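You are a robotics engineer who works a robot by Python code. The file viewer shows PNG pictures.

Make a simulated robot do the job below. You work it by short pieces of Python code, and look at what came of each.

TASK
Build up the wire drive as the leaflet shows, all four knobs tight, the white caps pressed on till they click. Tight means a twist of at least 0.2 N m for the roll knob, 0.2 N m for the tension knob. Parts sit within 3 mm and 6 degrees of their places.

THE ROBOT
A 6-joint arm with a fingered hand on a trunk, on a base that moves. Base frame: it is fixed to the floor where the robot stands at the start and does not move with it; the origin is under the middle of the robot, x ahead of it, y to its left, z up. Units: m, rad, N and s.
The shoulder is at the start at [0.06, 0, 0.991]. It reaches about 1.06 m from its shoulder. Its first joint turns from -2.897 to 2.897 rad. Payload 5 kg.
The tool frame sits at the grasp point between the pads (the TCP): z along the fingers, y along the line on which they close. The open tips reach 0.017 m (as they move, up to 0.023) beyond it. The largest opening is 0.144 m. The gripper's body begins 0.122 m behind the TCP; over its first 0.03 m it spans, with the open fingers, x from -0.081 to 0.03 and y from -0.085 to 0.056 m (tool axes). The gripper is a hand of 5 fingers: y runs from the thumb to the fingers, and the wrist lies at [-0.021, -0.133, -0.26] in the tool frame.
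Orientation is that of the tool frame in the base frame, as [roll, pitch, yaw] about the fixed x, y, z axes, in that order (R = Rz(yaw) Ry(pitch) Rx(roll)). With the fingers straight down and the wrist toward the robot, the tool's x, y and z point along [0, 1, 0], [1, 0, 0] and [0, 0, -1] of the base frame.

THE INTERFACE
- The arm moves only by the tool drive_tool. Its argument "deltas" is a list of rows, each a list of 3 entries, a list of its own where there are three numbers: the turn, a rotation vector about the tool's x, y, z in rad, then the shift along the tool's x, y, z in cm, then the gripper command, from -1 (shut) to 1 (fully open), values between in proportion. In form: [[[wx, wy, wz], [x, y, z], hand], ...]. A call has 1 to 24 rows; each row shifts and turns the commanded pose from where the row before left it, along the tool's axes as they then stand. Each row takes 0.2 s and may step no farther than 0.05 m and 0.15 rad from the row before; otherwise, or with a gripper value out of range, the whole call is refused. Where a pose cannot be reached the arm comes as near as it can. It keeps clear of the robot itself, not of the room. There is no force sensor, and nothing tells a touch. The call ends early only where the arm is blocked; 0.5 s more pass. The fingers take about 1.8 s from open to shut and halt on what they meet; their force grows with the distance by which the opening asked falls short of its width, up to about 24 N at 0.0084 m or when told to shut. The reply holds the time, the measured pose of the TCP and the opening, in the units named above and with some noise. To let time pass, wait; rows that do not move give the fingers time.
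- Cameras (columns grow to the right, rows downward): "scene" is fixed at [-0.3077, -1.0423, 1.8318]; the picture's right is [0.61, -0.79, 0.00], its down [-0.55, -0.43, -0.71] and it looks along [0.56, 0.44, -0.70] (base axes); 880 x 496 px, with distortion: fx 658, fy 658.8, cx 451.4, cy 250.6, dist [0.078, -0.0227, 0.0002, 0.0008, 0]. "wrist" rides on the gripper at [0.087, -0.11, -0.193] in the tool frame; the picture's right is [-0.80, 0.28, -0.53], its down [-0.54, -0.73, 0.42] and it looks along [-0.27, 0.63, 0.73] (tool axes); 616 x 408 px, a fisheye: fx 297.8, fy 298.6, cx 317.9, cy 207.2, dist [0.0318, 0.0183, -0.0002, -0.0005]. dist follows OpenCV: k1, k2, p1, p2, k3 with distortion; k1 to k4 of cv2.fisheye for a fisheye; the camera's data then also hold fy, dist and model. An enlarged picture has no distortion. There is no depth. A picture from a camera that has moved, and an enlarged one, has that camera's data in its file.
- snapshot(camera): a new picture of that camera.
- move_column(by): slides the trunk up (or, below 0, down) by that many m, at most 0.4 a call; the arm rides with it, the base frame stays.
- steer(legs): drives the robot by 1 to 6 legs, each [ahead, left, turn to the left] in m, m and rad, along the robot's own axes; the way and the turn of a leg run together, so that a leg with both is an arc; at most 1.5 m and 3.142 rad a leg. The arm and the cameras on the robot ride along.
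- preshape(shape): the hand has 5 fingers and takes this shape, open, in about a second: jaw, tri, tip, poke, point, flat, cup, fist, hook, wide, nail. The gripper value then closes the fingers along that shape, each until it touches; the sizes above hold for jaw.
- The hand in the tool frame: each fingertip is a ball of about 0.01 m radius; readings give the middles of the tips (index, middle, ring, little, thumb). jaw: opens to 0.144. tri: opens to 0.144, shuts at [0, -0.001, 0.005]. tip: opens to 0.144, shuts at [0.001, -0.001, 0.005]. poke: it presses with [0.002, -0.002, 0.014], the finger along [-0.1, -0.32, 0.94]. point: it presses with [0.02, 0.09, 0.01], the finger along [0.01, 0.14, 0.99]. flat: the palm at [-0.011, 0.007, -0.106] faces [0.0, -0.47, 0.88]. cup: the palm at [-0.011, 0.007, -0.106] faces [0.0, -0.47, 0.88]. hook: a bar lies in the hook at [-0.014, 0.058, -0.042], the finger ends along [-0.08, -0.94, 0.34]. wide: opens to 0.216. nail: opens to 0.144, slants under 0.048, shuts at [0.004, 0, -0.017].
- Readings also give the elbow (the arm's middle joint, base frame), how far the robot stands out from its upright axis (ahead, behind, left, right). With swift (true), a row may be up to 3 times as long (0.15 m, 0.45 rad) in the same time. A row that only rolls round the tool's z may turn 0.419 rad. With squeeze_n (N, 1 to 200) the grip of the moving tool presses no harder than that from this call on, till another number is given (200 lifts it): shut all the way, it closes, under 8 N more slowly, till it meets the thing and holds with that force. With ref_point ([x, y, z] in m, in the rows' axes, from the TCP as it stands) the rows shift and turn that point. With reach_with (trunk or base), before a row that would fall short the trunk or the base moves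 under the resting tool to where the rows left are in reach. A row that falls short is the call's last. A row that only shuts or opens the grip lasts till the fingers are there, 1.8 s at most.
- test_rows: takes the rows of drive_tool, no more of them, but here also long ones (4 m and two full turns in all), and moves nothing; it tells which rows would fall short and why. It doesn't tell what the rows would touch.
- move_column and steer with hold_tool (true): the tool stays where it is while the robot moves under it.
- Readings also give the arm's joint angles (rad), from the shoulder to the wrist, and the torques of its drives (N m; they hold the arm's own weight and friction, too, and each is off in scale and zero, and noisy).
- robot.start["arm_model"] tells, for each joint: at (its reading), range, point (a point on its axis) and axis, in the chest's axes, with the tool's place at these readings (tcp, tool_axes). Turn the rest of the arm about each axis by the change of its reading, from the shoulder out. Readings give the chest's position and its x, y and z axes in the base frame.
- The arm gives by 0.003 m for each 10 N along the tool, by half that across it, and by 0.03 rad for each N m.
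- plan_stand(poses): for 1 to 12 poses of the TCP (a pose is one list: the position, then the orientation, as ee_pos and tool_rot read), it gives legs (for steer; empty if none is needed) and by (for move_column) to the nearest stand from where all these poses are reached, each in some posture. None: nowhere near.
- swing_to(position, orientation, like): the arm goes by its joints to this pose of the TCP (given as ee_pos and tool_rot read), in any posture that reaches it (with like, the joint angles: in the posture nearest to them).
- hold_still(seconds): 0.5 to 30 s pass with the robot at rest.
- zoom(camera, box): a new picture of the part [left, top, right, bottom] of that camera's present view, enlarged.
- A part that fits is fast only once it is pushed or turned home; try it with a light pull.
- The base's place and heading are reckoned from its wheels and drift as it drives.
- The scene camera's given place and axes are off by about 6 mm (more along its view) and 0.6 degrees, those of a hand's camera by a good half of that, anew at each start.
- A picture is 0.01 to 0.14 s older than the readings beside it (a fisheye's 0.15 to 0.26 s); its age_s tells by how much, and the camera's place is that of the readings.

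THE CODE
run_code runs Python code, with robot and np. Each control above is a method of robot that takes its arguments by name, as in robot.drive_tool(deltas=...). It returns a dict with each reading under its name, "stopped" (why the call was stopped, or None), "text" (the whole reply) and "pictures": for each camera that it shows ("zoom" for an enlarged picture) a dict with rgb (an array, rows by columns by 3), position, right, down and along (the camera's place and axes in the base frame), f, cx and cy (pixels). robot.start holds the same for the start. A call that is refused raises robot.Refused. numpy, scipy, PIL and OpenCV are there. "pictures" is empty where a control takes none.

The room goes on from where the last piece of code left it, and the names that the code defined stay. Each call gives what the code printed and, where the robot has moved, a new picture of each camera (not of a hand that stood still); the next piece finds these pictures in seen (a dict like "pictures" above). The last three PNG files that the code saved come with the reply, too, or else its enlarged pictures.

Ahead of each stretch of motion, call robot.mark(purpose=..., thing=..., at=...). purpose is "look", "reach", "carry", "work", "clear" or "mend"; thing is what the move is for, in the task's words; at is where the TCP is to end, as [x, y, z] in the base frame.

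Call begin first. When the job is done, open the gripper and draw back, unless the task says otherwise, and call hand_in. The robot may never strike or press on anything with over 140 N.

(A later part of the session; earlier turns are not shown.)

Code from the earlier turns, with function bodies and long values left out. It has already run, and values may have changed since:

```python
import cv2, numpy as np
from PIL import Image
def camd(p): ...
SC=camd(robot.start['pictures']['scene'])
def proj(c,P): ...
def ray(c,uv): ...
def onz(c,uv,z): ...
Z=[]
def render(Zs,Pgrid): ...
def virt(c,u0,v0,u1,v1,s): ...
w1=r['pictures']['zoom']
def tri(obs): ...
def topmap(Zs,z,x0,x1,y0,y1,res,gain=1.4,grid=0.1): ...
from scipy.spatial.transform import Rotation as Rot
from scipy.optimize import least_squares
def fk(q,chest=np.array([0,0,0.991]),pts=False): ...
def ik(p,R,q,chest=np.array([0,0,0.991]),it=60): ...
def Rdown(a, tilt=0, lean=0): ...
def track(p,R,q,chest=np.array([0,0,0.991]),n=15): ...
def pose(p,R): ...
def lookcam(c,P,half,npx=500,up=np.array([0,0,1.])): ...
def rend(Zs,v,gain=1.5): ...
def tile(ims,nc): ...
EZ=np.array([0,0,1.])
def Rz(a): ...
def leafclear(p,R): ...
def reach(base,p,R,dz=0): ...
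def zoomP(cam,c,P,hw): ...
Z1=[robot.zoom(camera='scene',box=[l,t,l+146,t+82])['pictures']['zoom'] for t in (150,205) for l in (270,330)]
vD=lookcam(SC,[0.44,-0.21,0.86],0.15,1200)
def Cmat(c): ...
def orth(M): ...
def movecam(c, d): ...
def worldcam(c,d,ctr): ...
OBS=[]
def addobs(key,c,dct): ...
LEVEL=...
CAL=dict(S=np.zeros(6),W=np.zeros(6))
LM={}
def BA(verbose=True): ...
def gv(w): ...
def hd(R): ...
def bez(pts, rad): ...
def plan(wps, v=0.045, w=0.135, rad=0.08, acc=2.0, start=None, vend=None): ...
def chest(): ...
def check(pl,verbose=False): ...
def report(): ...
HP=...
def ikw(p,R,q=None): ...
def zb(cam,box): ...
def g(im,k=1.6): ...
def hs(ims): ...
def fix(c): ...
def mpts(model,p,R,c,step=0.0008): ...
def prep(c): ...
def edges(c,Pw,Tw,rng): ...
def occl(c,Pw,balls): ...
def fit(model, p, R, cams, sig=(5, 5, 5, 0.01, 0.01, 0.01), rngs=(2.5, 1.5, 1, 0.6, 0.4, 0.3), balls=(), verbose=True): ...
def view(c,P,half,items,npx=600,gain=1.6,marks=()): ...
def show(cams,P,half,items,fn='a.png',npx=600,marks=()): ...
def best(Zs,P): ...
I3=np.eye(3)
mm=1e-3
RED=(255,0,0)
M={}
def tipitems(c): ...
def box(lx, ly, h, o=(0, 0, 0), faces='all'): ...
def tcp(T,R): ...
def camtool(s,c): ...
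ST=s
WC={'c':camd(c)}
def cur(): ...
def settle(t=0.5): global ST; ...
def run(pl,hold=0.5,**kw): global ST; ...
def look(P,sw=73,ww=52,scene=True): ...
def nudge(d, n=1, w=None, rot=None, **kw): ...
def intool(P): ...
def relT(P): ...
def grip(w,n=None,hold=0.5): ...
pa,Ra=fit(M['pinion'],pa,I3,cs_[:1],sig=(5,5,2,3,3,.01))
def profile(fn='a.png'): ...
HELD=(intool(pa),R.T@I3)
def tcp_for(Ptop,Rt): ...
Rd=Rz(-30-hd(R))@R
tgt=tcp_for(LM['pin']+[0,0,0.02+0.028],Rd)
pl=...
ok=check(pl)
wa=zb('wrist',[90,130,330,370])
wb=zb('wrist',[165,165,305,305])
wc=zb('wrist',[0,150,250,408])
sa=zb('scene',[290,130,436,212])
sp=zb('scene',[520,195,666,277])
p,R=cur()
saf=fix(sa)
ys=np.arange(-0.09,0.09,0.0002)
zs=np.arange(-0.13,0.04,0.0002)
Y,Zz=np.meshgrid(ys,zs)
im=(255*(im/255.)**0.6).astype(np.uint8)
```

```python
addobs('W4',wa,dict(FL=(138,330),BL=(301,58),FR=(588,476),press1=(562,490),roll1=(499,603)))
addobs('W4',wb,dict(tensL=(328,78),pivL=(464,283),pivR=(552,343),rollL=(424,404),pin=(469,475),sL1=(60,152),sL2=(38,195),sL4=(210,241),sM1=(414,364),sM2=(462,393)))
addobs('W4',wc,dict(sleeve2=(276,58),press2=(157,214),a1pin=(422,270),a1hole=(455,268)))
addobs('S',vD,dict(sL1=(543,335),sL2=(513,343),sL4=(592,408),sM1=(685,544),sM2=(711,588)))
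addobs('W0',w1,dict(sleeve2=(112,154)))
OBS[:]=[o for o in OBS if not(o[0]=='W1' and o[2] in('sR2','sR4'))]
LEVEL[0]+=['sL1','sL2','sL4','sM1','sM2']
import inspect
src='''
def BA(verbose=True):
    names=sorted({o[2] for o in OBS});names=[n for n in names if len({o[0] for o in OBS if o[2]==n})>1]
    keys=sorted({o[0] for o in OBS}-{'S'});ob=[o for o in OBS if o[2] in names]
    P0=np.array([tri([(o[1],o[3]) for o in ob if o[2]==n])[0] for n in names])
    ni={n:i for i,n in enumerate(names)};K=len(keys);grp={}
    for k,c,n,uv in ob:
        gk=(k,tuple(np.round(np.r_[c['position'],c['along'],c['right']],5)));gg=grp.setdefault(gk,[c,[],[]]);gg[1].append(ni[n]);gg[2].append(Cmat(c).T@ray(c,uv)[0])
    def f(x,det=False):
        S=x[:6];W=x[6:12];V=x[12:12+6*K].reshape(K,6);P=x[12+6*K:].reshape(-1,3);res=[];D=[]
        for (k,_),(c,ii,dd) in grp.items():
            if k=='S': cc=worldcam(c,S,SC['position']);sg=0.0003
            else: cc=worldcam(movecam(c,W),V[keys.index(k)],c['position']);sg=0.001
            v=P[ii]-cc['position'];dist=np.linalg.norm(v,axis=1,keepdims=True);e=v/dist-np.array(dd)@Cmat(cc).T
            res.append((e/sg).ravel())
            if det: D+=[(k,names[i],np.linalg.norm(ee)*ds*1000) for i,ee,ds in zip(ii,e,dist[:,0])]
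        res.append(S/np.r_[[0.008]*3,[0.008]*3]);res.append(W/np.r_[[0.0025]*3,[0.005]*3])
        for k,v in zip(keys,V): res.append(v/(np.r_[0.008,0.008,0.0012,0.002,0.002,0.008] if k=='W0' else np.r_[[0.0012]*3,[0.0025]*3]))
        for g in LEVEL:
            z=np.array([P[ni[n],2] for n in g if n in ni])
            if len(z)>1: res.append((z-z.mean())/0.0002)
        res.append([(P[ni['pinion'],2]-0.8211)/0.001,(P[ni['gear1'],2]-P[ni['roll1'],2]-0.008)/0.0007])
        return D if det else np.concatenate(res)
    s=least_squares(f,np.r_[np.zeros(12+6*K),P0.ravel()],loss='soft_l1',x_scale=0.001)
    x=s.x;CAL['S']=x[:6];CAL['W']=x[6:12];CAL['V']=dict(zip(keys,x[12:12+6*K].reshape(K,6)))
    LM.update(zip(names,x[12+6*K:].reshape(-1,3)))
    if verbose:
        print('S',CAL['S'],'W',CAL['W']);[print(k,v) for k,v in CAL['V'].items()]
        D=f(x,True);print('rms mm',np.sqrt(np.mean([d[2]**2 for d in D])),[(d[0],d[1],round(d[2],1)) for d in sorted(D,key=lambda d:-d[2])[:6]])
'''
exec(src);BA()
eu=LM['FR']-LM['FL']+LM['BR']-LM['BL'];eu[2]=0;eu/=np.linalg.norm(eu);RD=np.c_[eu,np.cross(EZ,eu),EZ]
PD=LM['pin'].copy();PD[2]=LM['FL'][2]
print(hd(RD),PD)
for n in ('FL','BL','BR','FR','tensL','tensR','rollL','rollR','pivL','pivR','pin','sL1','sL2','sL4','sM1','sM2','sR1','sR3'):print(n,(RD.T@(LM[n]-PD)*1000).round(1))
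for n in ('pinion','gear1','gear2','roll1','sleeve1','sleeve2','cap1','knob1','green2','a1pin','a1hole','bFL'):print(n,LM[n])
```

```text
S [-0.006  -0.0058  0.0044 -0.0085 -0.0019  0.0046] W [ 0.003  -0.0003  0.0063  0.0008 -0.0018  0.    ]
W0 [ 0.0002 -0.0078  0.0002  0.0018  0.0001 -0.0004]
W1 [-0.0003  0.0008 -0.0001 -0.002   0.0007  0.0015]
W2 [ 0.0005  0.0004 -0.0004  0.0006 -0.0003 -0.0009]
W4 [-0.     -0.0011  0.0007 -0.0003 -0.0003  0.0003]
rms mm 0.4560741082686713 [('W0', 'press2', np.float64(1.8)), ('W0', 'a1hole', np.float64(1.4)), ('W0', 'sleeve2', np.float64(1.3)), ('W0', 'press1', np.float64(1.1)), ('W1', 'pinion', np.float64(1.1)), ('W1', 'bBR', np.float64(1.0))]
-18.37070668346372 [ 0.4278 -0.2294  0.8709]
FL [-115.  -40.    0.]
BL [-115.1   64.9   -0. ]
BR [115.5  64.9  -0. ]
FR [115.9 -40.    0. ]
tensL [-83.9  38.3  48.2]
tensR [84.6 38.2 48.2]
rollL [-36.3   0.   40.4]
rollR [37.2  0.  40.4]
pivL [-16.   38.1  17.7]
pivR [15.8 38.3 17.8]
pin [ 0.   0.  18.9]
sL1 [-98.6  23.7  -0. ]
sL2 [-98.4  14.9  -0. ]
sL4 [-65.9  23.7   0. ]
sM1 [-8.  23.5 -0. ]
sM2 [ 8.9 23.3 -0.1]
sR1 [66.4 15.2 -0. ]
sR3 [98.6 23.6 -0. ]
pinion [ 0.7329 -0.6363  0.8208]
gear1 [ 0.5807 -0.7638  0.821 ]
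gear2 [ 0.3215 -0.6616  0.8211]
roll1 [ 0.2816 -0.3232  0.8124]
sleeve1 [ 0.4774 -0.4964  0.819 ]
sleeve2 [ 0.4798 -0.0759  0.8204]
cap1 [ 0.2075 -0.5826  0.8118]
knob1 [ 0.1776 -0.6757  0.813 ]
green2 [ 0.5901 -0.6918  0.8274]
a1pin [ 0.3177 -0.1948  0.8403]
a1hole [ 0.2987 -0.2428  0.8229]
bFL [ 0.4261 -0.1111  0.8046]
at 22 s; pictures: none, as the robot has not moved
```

```python
DP=dict(tu=84.2,v=38.2,ru=36.75,pu=15.9,th=48.2,rh=40.4,ph=17.8,sh=18.9,pw=115.4,pf=-40,pb=64.9,s0=66.1,s1=98.5,sv0=15.0,sv1=23.6,sm=8.5,pin0=0.0)
def pinm(u,v,h,thread=False,base=True):
    o=[u*mm,v*mm];L=[('s',4*mm,1*mm,(h-(10 if thread else 3))*mm,o),('c',3.2*mm,(h-0.3)*mm,(2.0,2*np.pi-2.0),o)]
    if base:L.append(('c',4*mm,0,'front',o))
    return L
def rect(u0,u1,v0,v1,z=0):
    C=np.array([[u0,v0,z],[u1,v0,z],[u1,v1,z],[u0,v1,z]])*mm;return [('l',C[i],C[(i+1)%4]) for i in range(4)]
def drivem(d=DP,skip=()):
    D=dict(plate=rect(-d['pw'],d['pw'],d['pf'],d['pb']),sL=rect(-d['s1'],-d['s0'],d['sv0'],d['sv1']),sR=rect(d['s0'],d['s1'],d['sv0'],d['sv1']),sM=rect(-d['sm'],d['sm'],d['sv0'],d['sv1']),
      tL=pinm(-d['tu'],d['v'],d['th'],1),tR=pinm(d['tu'],d['v'],d['th'],1),rL=pinm(-d['ru'],0,d['rh'],1),rR=pinm(d['ru'],0,d['rh'],1),pL=pinm(-d['pu'],d['v'],d['ph']),pR=pinm(d['pu'],d['v'],d['ph']),pin=pinm(d['pin0'],0,d['sh']))
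    return sum([v for k,v in D.items() if k not in skip],[])
Zf=[fix(z) for z in Z];Z1f=[fix(z) for z in Z1]
sD=best(Z1f,PD);waf,wbf=fix(wa),fix(wb)
PD2,RD2=fit(drivem(),PD,RD,[sD,wbf,waf],sig=(3,3,3,.2,.2,.5),rngs=(1.2,0.8,0.5,0.4))
show([sD,waf],PD2+[0,0,0.01],0.11,[(drivem(),PD2,RD2,RED)],npx=950)
wt=fix(zb('wrist',[262,232,362,332]));p,R=cur()
Image.fromarray(np.hstack([view(c,p,0.03,tipitems(c),700) for c in (wt,fix(sa))])).save('b.png')
```

```text
fit [ 0.4284 -0.2288  0.8701] d mm [ 0.62  0.55 -0.77] deg [ 0.09 -0.    0.21] inl [0.6, 0.19, 0.23]
at 22 s; pictures: a.png, b.png
```

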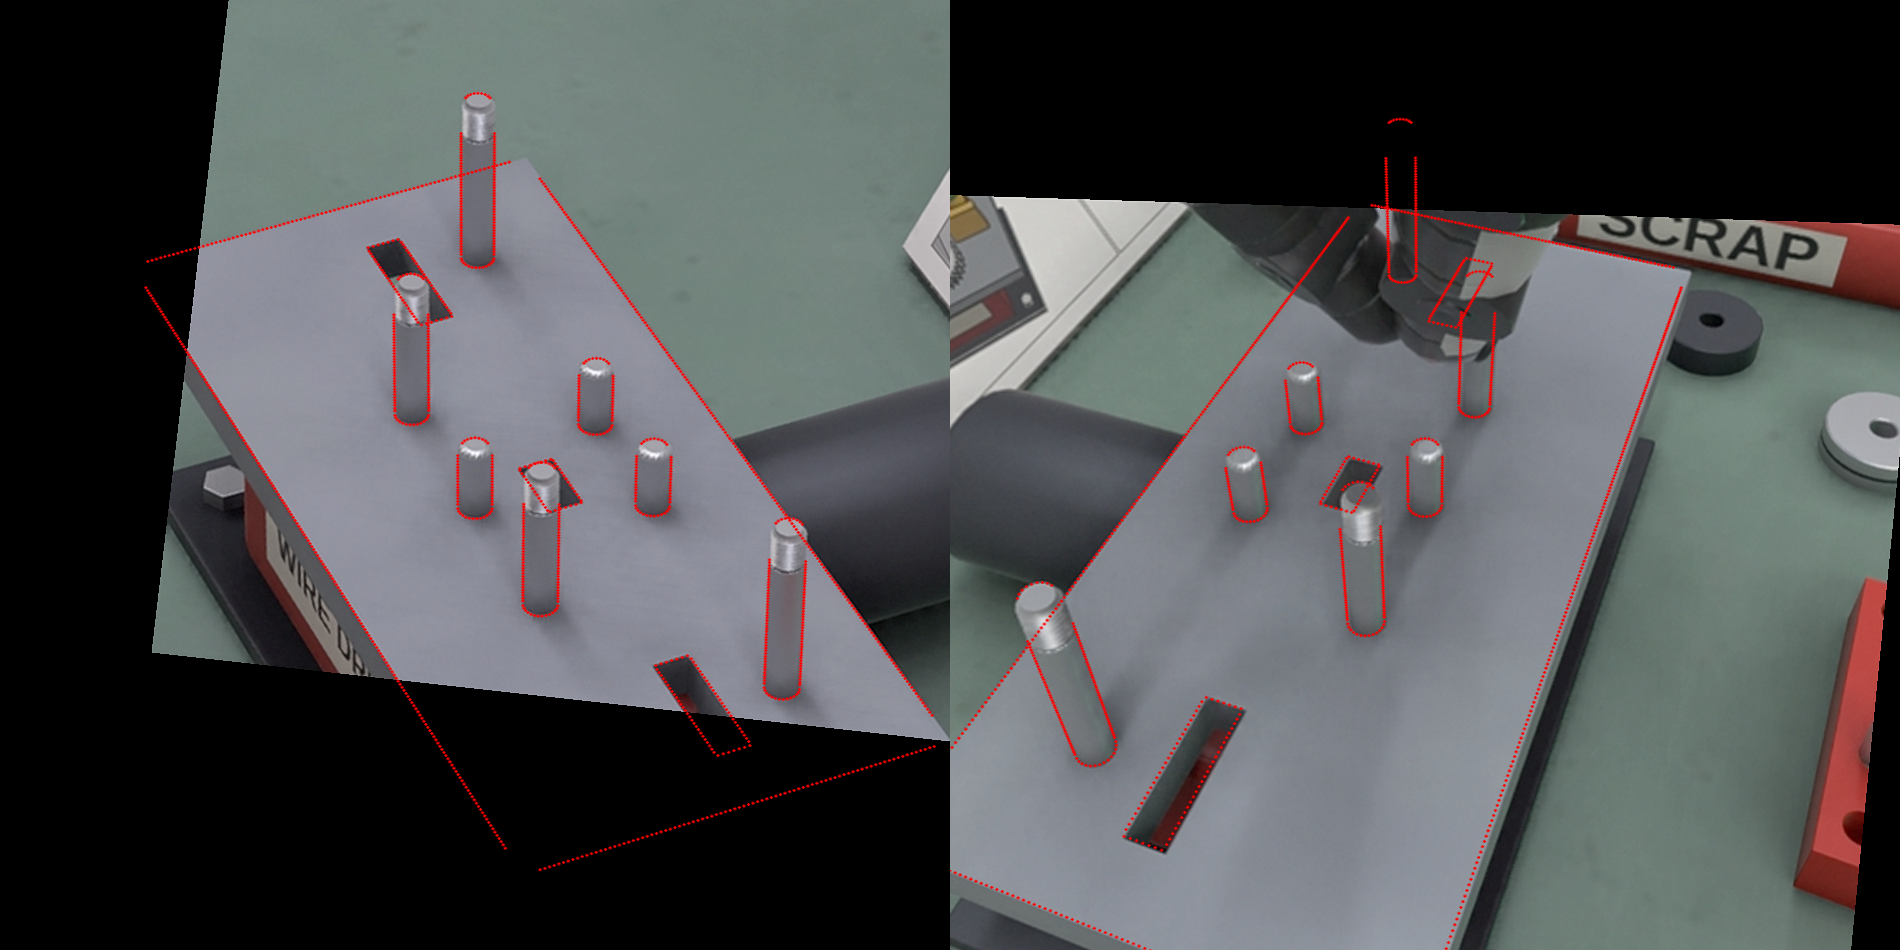

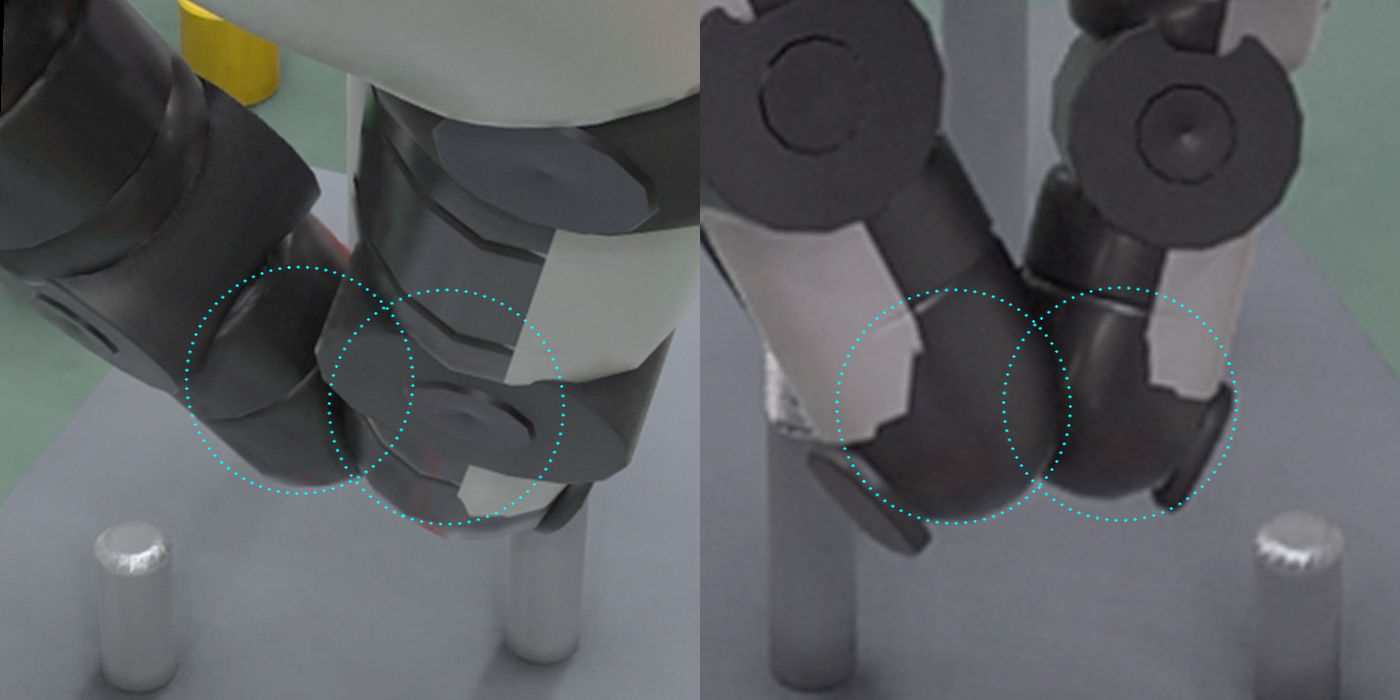

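```python
def fitpar(mf,d,free,groups,rngs=(1.2,0.8,0.5,0.4,0.3),sd=1.0):
    # groups: list of [cams,p,R,sig]; each has its own pose; the sizes in d are shared
    d=dict(d);d0=dict(d);groups=[list(g) for g in groups];base=[(g[1].copy(),g[2].copy()) for g in groups];nf=len(free);x=np.zeros(nf+6*len(groups))
    sg=np.r_[[sd]*nf,np.concatenate([np.r_[np.array(g[3][:3])*1e-3,np.radians(g[3][3:])] for g in groups])]
    PR=lambda x,i:(base[i][0]+x[nf+6*i:nf+6*i+3],Rot.from_rotvec(x[nf+6*i+3:nf+6*i+6]).as_matrix()@base[i][1])
    for rng in rngs:
        d={k:d0[k]+(x[free.index(k)] if k in free else 0) for k in d0};x0=x.copy();D=[]
        for i,gp in enumerate(groups):
            p1,R1=PR(x,i)
            for c in gp[0]:
                Pm,Tm=mpts(mf(d),p1,R1,c);B=[]
                for k in free:
                    P2=mpts(mf({**d,k:d[k]+1e-6}),p1,R1,c)[0]
                    B.append((P2-Pm)/1e-6 if P2.shape==Pm.shape else (Pm-mpts(mf({**d,k:d[k]-1e-6}),p1,R1,c)[0])/1e-6)
                e,n,w,sc=edges(c,p1+Pm@R1.T,Tm@R1.T,rng*1e-3);D.append((i,c,Pm,np.array(B),e,n,w,sc))
        def f(x,raw=False):
            rr=[]
            for i,c,Pm,B,e,n,w,sc in D:
                p1,R1=PR(x,i);r=((proj(c,p1+(Pm+np.tensordot((x-x0)[:nf],B,1))@R1.T)-e)*n).sum(1)/sc*1e3;k=rng*0.35
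                rr.append(np.mean(np.abs(r[w>0.3])<0.2) if raw else np.sign(r)*k*np.sqrt(np.log1p((r/k)**2))*w/0.4)
            return rr if raw else np.r_[np.concatenate(rr),x/sg]
        x=least_squares(f,x,x_scale=np.minimum(sg,np.r_[[1.]*nf,[1e-3]*(len(x)-nf)])).x
    print('inl',np.round(f(x,True),2))
    return {k:round(d0[k]+(x[free.index(k)] if k in free else 0),2) for k in d0},[PR(x,i) for i in range(len(groups))]
DP2,poses=fitpar(drivem,DP,[k for k in DP if k!='pin0'],[[[Z1f[1],Z1f[3]],PD2,RD2,(2,2,0.01,.3,.3,.5)],[[wbf,waf],PD2,RD2,(3,3,3,.5,.5,.5)],[[fix(w1)],PD2+[0,0.008,0],RD2,(8,8,5,.7,.7,.7)]][:2])
print(DP2)
for p_,R_ in poses:print(p_,hd(R_),R_[:,2])
show([sD],PD2+[0,0,0.01],0.1,[(drivem(DP2),*poses[0],RED)],npx=900)
show([wbf],PD2+[0,0.03,0.01],0.06,[(drivem(DP2),*poses[1],RED)],npx=900,fn='b.png')
```

```text
inl [0.93 0.96 0.87 0.78]
{'tu': np.float64(84.24), 'v': np.float64(38.17), 'ru': np.float64(36.58), 'pu': np.float64(16.06), 'th': np.float64(48.32), 'rh': np.float64(40.21), 'ph': np.float64(17.96), 'sh': np.float64(18.68), 'pw': np.float64(115.47), 'pf': np.float64(-40.17), 'pb': np.float64(65.12), 's0': np.float64(66.02), 's1': np.float64(98.66), 'sv0': np.float64(14.62), 'sv1': np.float64(23.34), 'sm': np.float64(8.4), 'pin0': 0.0}
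[ 0.4285 -0.2288  0.8701] -18.25274126878626 [ 0.0015 -0.0028  1.    ]
[ 0.4277 -0.2281  0.8706] -18.35019144039458 [-0.0002 -0.002   1.    ]
at 22 s; pictures: a.png, b.png
```

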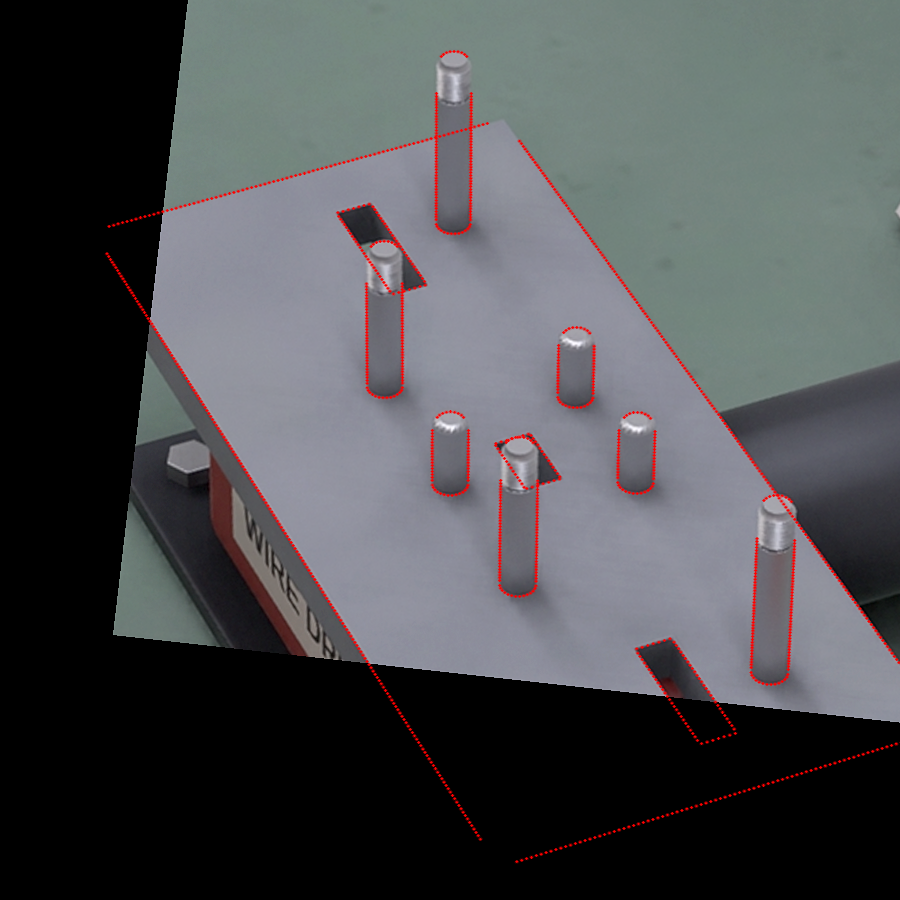

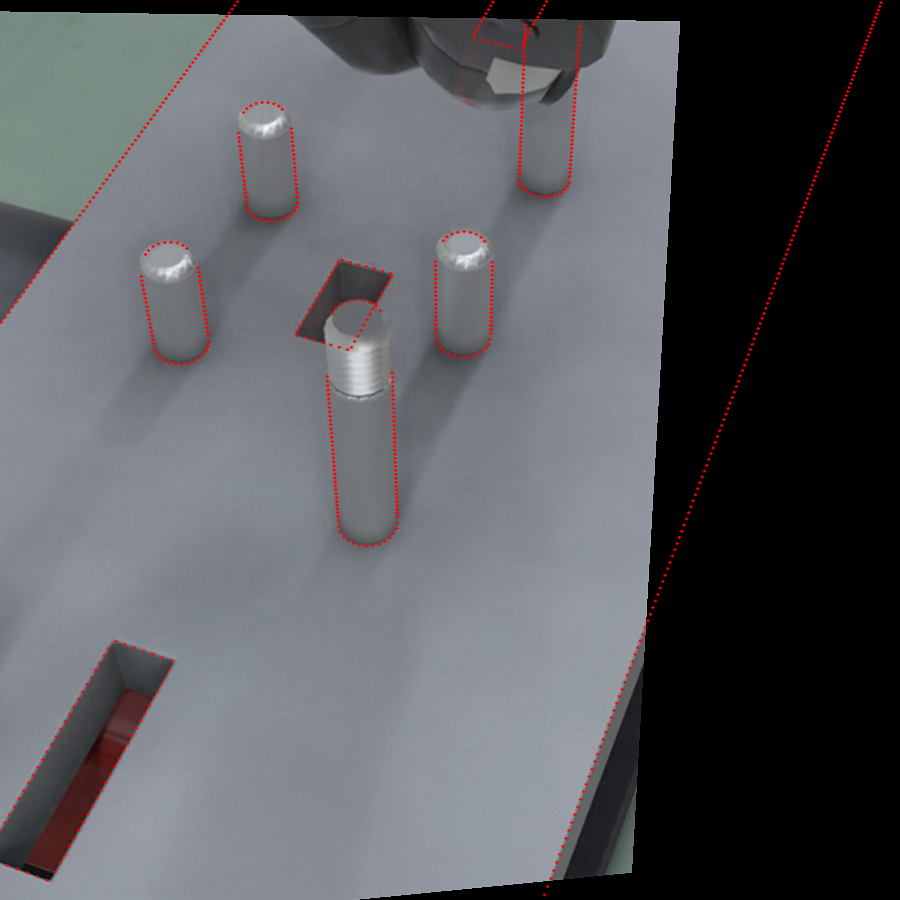

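```python
DP=DP2;PD,RD=poses[0]
def D(u,v,z): return PD+RD@(np.array([u,v,z],float)*mm)
def locate(name,uv_or_P,z,cams,yaw=0,sig=(5,5,0.01,.01,.01,.01),rngs=(4,2.5,1.5,1,0.6,0.4)):
    P=np.array(uv_or_P,float);P[2]=z
    return fit(M[name],P,Rz(yaw),cams,sig=sig,rngs=rngs)
ZT=0.8008
spf=fix(sp);vv=lookcam(SC,pa,0.04,600)
pp,_=locate('pinion',[0.738,-0.641,0],ZT+0.02,[spf])
show([spf],pp,0.03,[(M['pinion'],pp,I3,RED)])
TT=np.array([0.0005,-0.001,0.0052])
Rp=Rdown(71,-25,-3.5)
tg=tcp(pp+[0,0,0.02],Rp);p,R=cur()
pl=plan([([0.41,-0.30,0.965],None,0.01),([0.39,-0.56,0.975],Rdown(11,-25),0.028),([0.55,-0.76,0.94],Rdown(56,-25),None),(tg+[-0.02,-0.055,0.055],Rp,None),(tg+[0,0,0.015],Rp,None),(tg,Rp,None)],rad=0.12,v=0.043)
if check(pl):
    robot.mark(purpose='mend',thing='pinion',at=tcp(pp,Rp).tolist());run(pl)
    cs_=look(pp,scene=False);pa,_=fit(M['pinion'],pp,I3,cs_,sig=(5,5,2,.01,.01,.01));print(relT(pa))
    show(cs_,pa,0.04,tipitems(cs_[0])+[(M['pinion'],pa,I3,RED)],fn='b.png')
```

```text
fit [ 0.7373 -0.6413  0.8208] d mm [-0.69 -0.33 -0.  ] deg [-0. -0. -0.] inl [0.6]
rows 22 ikerr 0.7729 maxdq 2.52 sv 0.002 q [ 0.13  2.06  0.    0.03 -2.26  2.86 -3.  ] leaf ('kn1', np.float64(0.036)) | every row is in reach
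fingertips at the last pose, as now bent (base frame): [[0.734, -0.639, 0.844], [0.706, -0.644, 0.93], [0.72, -0.653, 0.948], [0.731, -0.658, 0.962], [0.73, -0.653, 0.846]]
at 22 s; pictures: scene, wrist, a.png
```

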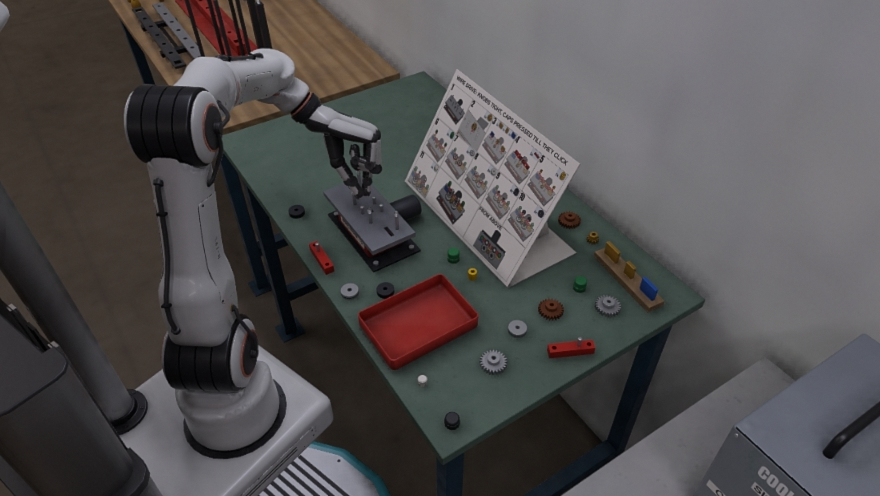

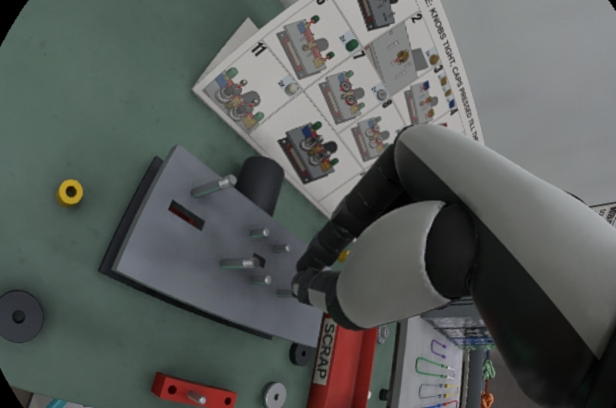

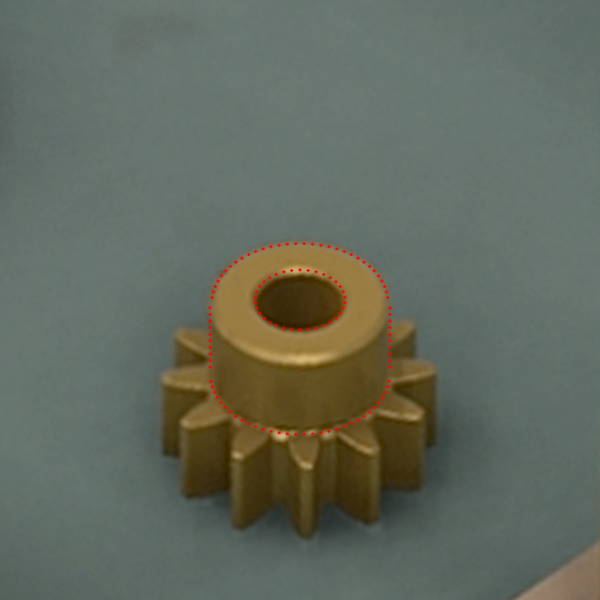

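```python
check(pl,True)
```

```text
[ 0.4314 -0.2404  0.9363] -30 [-0.59  0.19  0.    1.84 -1.24  1.52  0.83] 0.0 ('idx', np.float64(0.168))
[ 0.4216 -0.2677  0.9494] -30 [-0.55  0.12  0.    1.89 -1.24  1.5   0.8 ] 0.0 ('idx', np.float64(0.175))
[ 0.4128 -0.3077  0.9599] -30 [-0.49  0.04  0.    1.97 -1.23  1.46  0.77] 0.0 ('idx', np.float64(0.176))
[ 0.4079 -0.3437  0.9647] -25 [-0.42 -0.06  0.    2.06 -1.21  1.33  0.71] 0.0 ('idx', np.float64(0.174))
[ 0.4039 -0.3823  0.9677] -17 [-0.31 -0.17  0.    2.16 -1.16  1.14  0.6 ] 0.0 ('idx', np.float64(0.172))
[ 0.4004 -0.4245  0.9698] -10 [-0.17 -0.27  0.    2.24 -1.06  0.93  0.44] 0.0 ('tip', np.float64(0.167))
[ 0.3983 -0.4668  0.9711] -4 [-0.01 -0.33  0.    2.29 -0.89  0.73  0.2 ] 0.0 ('tip', np.float64(0.157))
[ 0.4011 -0.509   0.9713] 3 [ 0.18 -0.34  0.    2.3  -0.56  0.55 -0.22] 0.0 ('tip', np.float64(0.143))
[ 0.4101 -0.5504  0.9699] 11 [ 0.36 -0.29  0.    2.27 -0.07  0.47 -0.84] 0.0 ('tip', np.float64(0.123))
[ 0.4245 -0.5887  0.9672] 18 [ 0.5  -0.2   0.    2.19  0.36  0.53 -1.47] 0.0 ('tip', np.float64(0.104))
[ 0.4443 -0.625   0.9631] 26 [ 0.61 -0.07  0.    2.08  0.55  0.67 -1.88] 0.0 ('tip', np.float64(0.088))
[ 0.4692 -0.6589  0.9577] 33 [ 0.68  0.08  0.    1.93  0.6   0.82 -2.14] 0.0 ('idx', np.float64(0.076))
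[ 0.4961 -0.69    0.9518] 41 [ 0.73  0.23  0.    1.76  0.58  0.97 -2.33] 0.0 ('idx', np.float64(0.063))
[ 0.5234 -0.7131  0.9457] 48 [ 0.75  0.38  0.    1.57  0.53  1.13 -2.46] 0.0 ('idx', np.float64(0.057))
[ 0.5513 -0.7283  0.9394] 56 [ 0.75  0.52  0.    1.37  0.46  1.29 -2.57] 0.0 ('idx', np.float64(0.057))
[ 0.5917 -0.7358  0.9301] 60 [ 0.73  0.68  0.    1.16  0.41  1.39 -2.59] 0.0 ('kn1', np.float64(0.052))
[ 0.632  -0.7279  0.9206] 64 [ 0.69  0.82  0.    0.95  0.38  1.49 -2.6 ] 0.0 ('kn1', np.float64(0.037))
[ 0.6698 -0.7116  0.9105] 68 [ 0.65  0.98  0.    0.7   0.33  1.6  -2.6 ] 0.0 ('kn1', np.float64(0.036))
[ 0.7047 -0.6915  0.8974] 72 [ 0.61  1.24  0.    0.27  0.24  1.79 -2.58] 0.0017 ('p1', np.float64(0.047))
[ 0.7275 -0.663   0.8774] 72 [ 0.56  1.35  0.    0.12  0.23  1.78 -2.51] 0.0012 ('p1', np.float64(0.047))
[ 0.7356 -0.6409  0.8562] 72 [ 0.13  2.06  0.    0.03 -2.28  2.86 -3.  ] 0.7729 ('palm', np.float64(0.045))
[ 0.7359 -0.6401  0.8458] 72 [ 0.13  2.06  0.    0.03 -2.26  2.86 -3.  ] 0.7688 ('w2', np.float64(0.048))
rows 22 ikerr 0.7729 maxdq 2.52 sv 0.002 q [ 0.13  2.06  0.    0.03 -2.26  2.86 -3.  ] leaf ('kn1', np.float64(0.036)) | every row is in reach
fingertips at the last pose, as now bent (base frame): [[0.734, -0.639, 0.844], [0.706, -0.644, 0.93], [0.72, -0.653, 0.948], [0.731, -0.658, 0.962], [0.73, -0.653, 0.846]]
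at 22 s; pictures: scene, wrist
```

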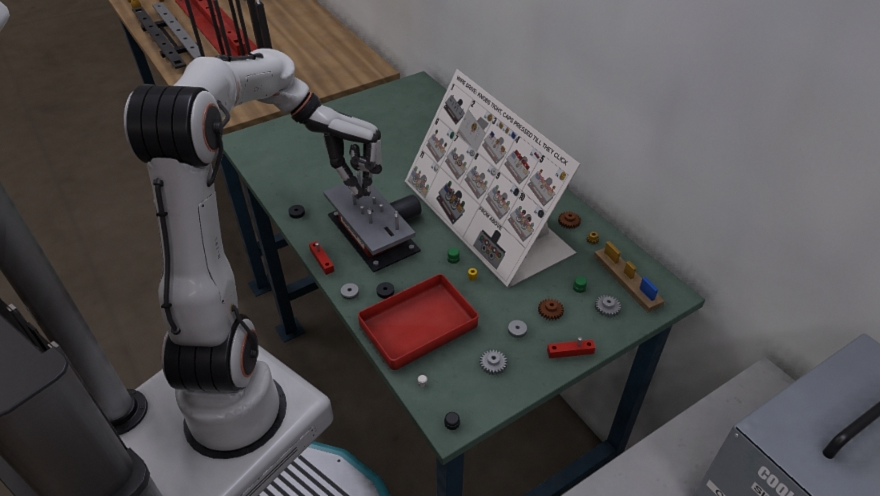

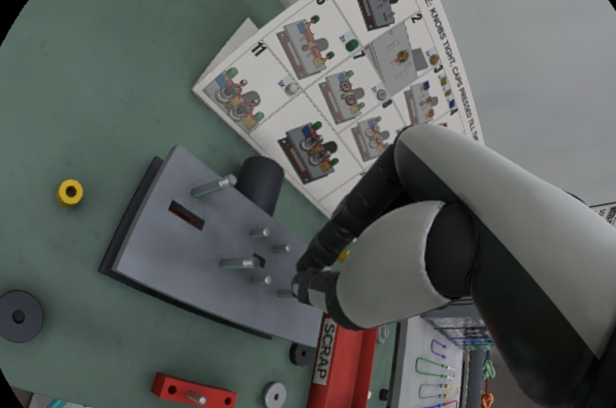

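```python
def check(pl,verbose=False,test=False):
    cp,cR=chest();q=np.array(ST['joint angles']);worst=0;mj=0;cl=('',9);svm=9;q4=[]
    for p,R in zip(pl['P'][1:],pl['R'][1:]):
        q2,e,sv=ik(cR.T@(p-cp),cR.T@R,q,np.zeros(3));worst=max(worst,e);mj=max(mj,np.abs(q2-q).max());q=q2;svm=min(svm,sv);q4.append(q[3])
        c=leafclear(p,R)
        if c[1]<cl[1]:cl=c
        if verbose:print(p,round(hd(R)),q.round(2),round(e,4),c)
    print('rows',len(pl['rows']),'ikerr %.4f maxdq %.2f sv %.3f q4 %.2f..%.2f'%(worst,mj,svm,min(q4),max(q4)),'q',q.round(2),'leaf',cl)
    if test:print(robot.test_rows(deltas=pl['rows'][:24])['text'][:300])
    return worst<1e-3 and cl[1]>0.005 and min(q4)>0.3
Rp=Rdown(63.5,-27,-3.5)
tg=tcp(pp+[0,0,0.02],Rp)
pl=plan([([0.41,-0.30,0.965],None,0.01),([0.41,-0.56,0.975],Rdown(11,-25),0.026),([0.55,-0.76,0.94],Rdown(56,-26),None),(tg+[-0.02,-0.055,0.055],Rp,None),(tg+[0,0,0.015],Rp,None),(tg,Rp,None)],rad=0.12,v=0.043)
print(hd(Rp),Rp[:,1])
if check(pl):
    robot.mark(purpose='mend',thing='pinion',at=tcp(pp,Rp).tolist());run(pl)
    cs_=look(pp,scene=False);pa,_=fit(M['pinion'],pp,I3,cs_,sig=(5,5,2,.01,.01,.01));print(relT(pa))
    show(cs_,pa,0.04,tipitems(cs_[0])+[(M['pinion'],pa,I3,RED)],fn='b.png')
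```

```text
65.0905374522621 [0.4206 0.9056 0.0544]
rows 22 ikerr 0.0000 maxdq 0.63 sv 0.045 q4 0.75..2.26 q [ 0.52  1.    0.    0.83  0.51  1.27 -2.49] leaf ('w2', np.float64(0.03))
t 27.7 p [ 0.732  -0.643   0.8474] hd 65.1 zaxis [ 0.4288 -0.1487 -0.8911] w 0.0261 idx [0.0008 0.0234 0.0058] thumb [ 0.0003 -0.0239  0.0039] stopped None
 err mm [-3.8 -3.1  1.7] rot [-0.0012  0.0044 -0.0002] ee-cam [-0.6 -1.1  0.6] tq [0.02, -41.42, -0.43, -15.93, 2.18, 0.73, 0.11]
fit [ 0.7367 -0.6416  0.8204] d mm [-0.62 -0.28 -0.43] deg [-0. -0. -0.] inl [0.82]
[  3.2545   2.8639 -22.1148]
at 28 s; pictures: scene, wrist, b.png
```

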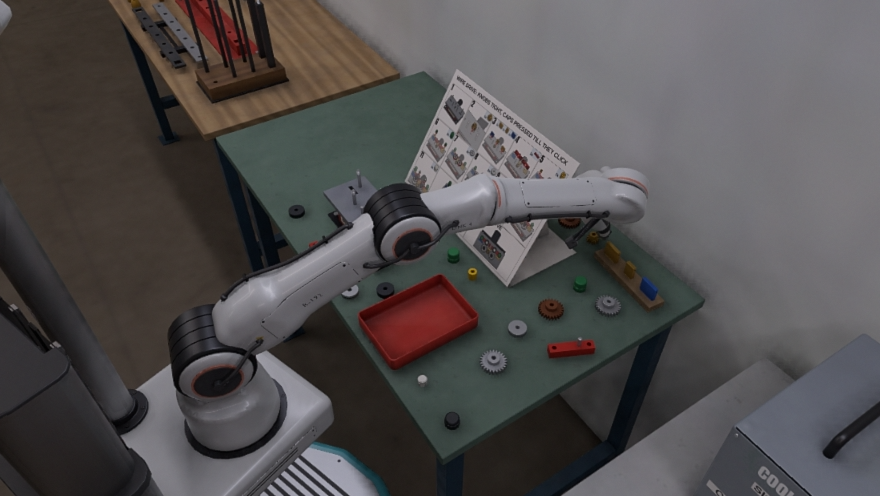

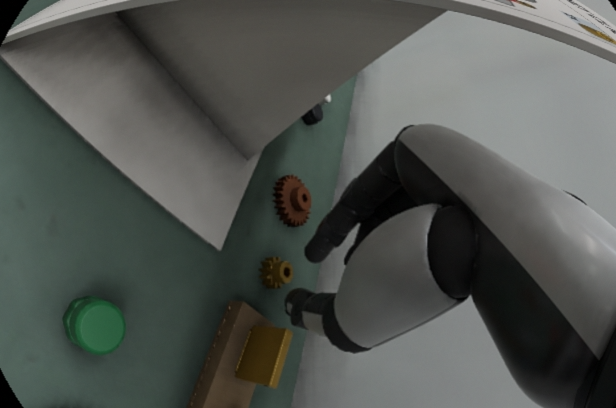

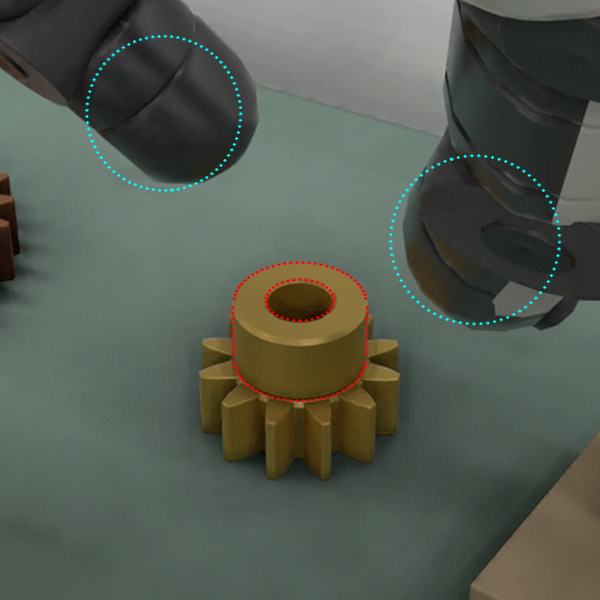

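```python
def descend(Ptop,depth,R=None,v=0.01,w=None):
    p,R0=cur();R=R0 if R is None else R;tg=tcp(np.array(Ptop)-[0,0,depth],R)
    mid=tg+[0,0,0.55*(p[2]-tg[2])]
    run(plan([(mid,R,w),(tg,R,None)],v=v,rad=0.006,acc=1))
descend(pa,0.0025)
cs_=look(pp,scene=False);pa,_=fit(M['pinion'],pa,I3,cs_,sig=(5,5,2,.01,.01,.01));print(relT(pa))
im1=view(cs_[0],pa,0.03,tipitems(cs_[0])+[(M['pinion'],pa,I3,RED)])
d=relT(pa)-[0,0,2.5]
if np.abs(d).max()<1.2:
    grip(0,10)
    cs_=look(pp,scene=False);pa,Ra=fit(M['pinion'],pa,I3,cs_,sig=(5,5,2,2,2,.01));print(relT(pa))
    im1=np.hstack([im1,view(cs_[0],pa,0.03,tipitems(cs_[0])+[(M['pinion'],pa,Ra,RED)])])
Image.fromarray(im1).save('a.png')
```

```text
t 29.3 p [ 0.7349 -0.6399  0.8239] hd 65.0 zaxis [ 0.428  -0.149  -0.8914] w 0.0261 idx [0.0008 0.0234 0.0058] thumb [ 0.0003 -0.0239  0.0039] stopped None
 err mm [-0.4  0.3  1.1] rot [ 0.0001  0.0007 -0.001 ] ee-cam [0.1 0.4 0.7] tq [-0.13, -41.15, -0.46, -16.32, 2.09, 0.86, 0.07]
fit [ 0.737  -0.6422  0.8206] d mm [ 0.27 -0.6   0.19] deg [ 0. -0.  0.] inl [0.82]
[ 0.6849 -0.8605  1.6058]
t 31.3 p [ 0.7348 -0.6397  0.8241] hd 65.0 zaxis [ 0.4284 -0.1487 -0.8913] w 0.0134 idx [0.0007 0.0146 0.0061] thumb [-0.0003 -0.0178  0.0036] stopped None
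 err mm [-0.1  0.2  0.3] rot [ 0.0003 -0.0004  0.0001] ee-cam [0.2 0.3 0.8] tq [0.23, -40.71, -0.66, -15.76, 1.97, 0.82, 0.08]
fit [ 0.7362 -0.6433  0.82  ] d mm [-0.78 -1.13 -0.54] deg [-0.05 -0.42  0.  ] inl [0.59]
[-0.0414 -2.1412  0.7773]
at 31 s; pictures: scene, wrist, a.png
```

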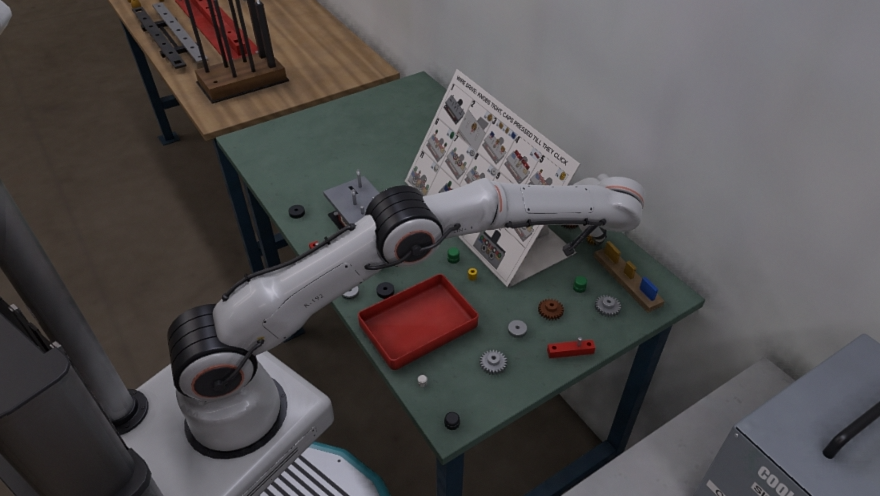

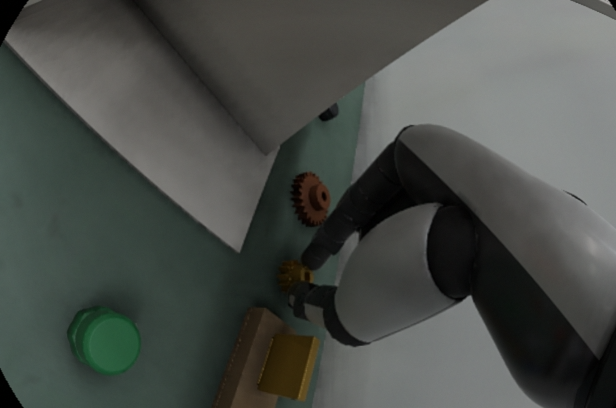

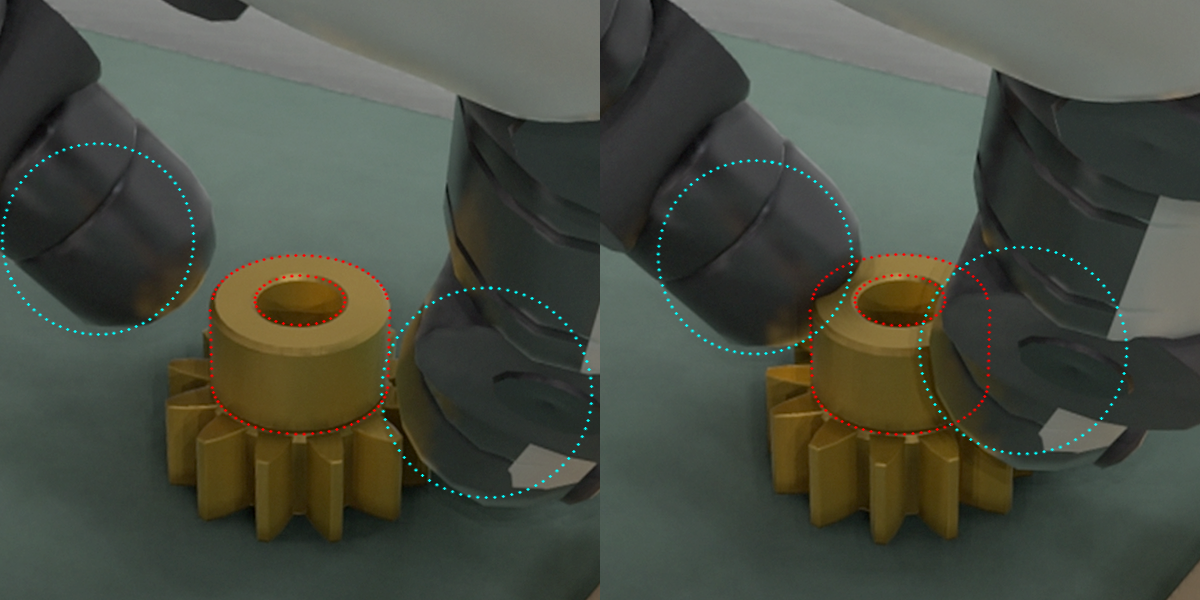

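```python
def setheld(P,Rp_):
    global HELD
    p,R=cur();HELD=(R.T@(P-p),R.T@Rp_)
def heldnow():
    p,R=cur();return p+R@HELD[0],R@HELD[1]
def tipballs(r=0.012):
    p,R=cur();ft=np.array(ST['fingertips']);o=[]
    for f,d in ((ft[0],[0,0.42,-0.9]),(ft[4],[0,-0.42,-0.9])):
        for s in (0,0.012,0.024,0.036): o.append((p+R@(f+s*np.array(d)),r*(0.88 if d[1]>0 else 0.95)+s*0.08))
    return o
setheld(pa,I3)
robot.mark(purpose='carry',thing='pinion',at=D(0,0,22).tolist())
p,R=cur();run(plan([(p+[0,0,0.02],None,None)],v=0.008,acc=1))
P_,R_=heldnow();cs_=look(P_,scene=False);pa,Ra=fit(M['pinion'],P_,R_,cs_,sig=(2,2,2,5,5,.01),balls=tipballs());print(relT(pa),Ra[:,2])
show(cs_,pa,0.03,[(M['pinion'],pa,Ra,RED)])
```

```text
t 33.1 p [ 0.7346 -0.6404  0.8453] hd 65.1 zaxis [ 0.4285 -0.1487 -0.8912] w 0.0001 idx [0.0024 0.006  0.006 ] thumb [ 0.0003 -0.0096  0.0033] stopped None
 err mm [-0.2 -0.7  1.1] rot [-0.001   0.0002  0.0021] ee-cam [ 0.7 -0.9 -0.4] tq [0.07, -41.24, -0.26, -15.74, 2.17, 0.8, 0.12]
fit [ 0.7358 -0.6442  0.8409] d mm [-0.17 -0.15 -0.26] deg [-0.1  -0.16 -0.  ] inl [0.05]
[-0.2054 -2.2865  0.5209] [-0.0026  0.0027  1.    ]
at 33 s; pictures: scene, wrist, a.png
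```

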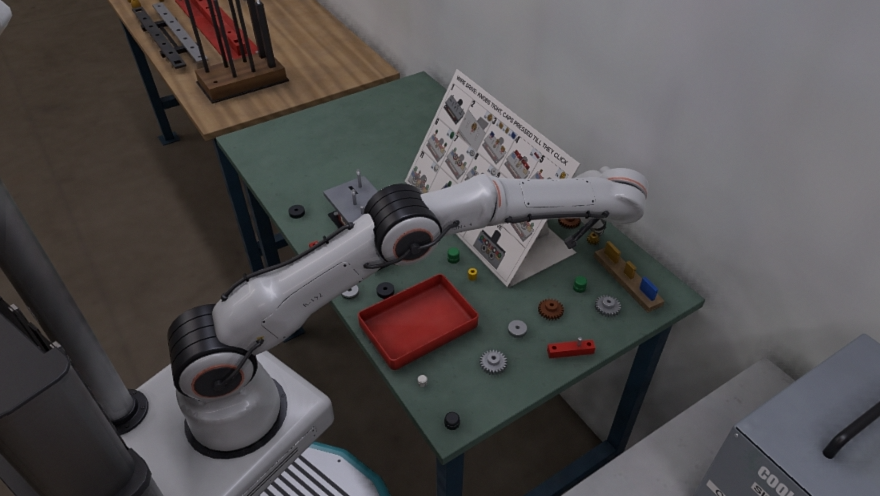

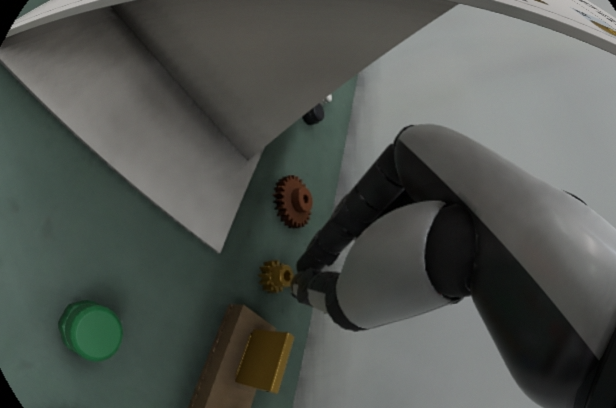

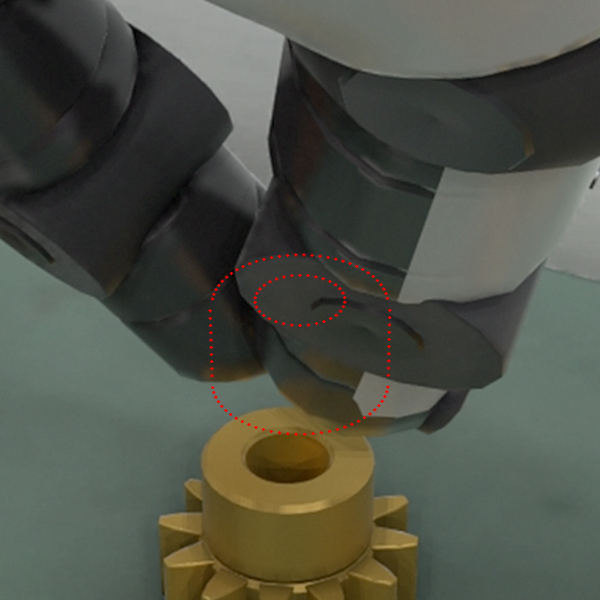

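```python
cs_=look(pp);pa,_=locate('pinion',pp,ZT+0.02,[cs_[1]]) ;pb,_=fit(M['pinion'],pp,I3,cs_[:1],sig=(20,20,20,.01,.01,.01))
Zf=[fix(z) for z in Z]
def greenm(d): return [('c',(d['r']-0.5)*mm,-0.6*mm,'back'),('c',d['rt']*mm,0,'all'),('s',d['r']*mm,-2*mm,-(d['h1']-1)*mm),('c',d['r']*mm,-d['h1']*mm,'front'),('c',d['rf']*mm,-d['h']*mm,'front')]
wg=fix(zb('wrist',[40,280,145,385]));sg_=best(Zf,LM['green2'])
dg,ps=fitpar(greenm,dict(r=13,rt=11,h1=13,h=26,rf=13),['r','rt','h1','h','rf'],[[[wg,sg_],LM['green2'],I3,(4,4,4,.01,.01,.01)]],rngs=(2,1.2,0.8,0.5,0.4))
print(dg,ps[0][0])
show([wg,sg_],ps[0][0]-[0,0,.01],0.025,[(greenm(dg),ps[0][0],I3,RED)])
Image.fromarray(np.hstack([view(c,pa,0.04,tipitems(c)+[(M['pinion'],pa,I3,RED)],800) for c in cs_])).save('b.png')
```

```text
fit [ 0.7361 -0.6428  0.8208] d mm [-1.18 -1.52 -0.  ] deg [-0. -0. -0.] inl [0.48]
fit [ 0.7362 -0.6428  0.8208] d mm [-1.06 -1.43  0.02] deg [ 0. -0.  0.] inl [0.74]
inl [0.85 0.52]
{'r': np.float64(12.86), 'rt': np.float64(10.53), 'h1': np.float64(12.78), 'h': np.float64(24.47), 'rf': np.float64(13.54)} [ 0.5905 -0.6922  0.8281]
at 33 s; pictures: a.png, b.png
```

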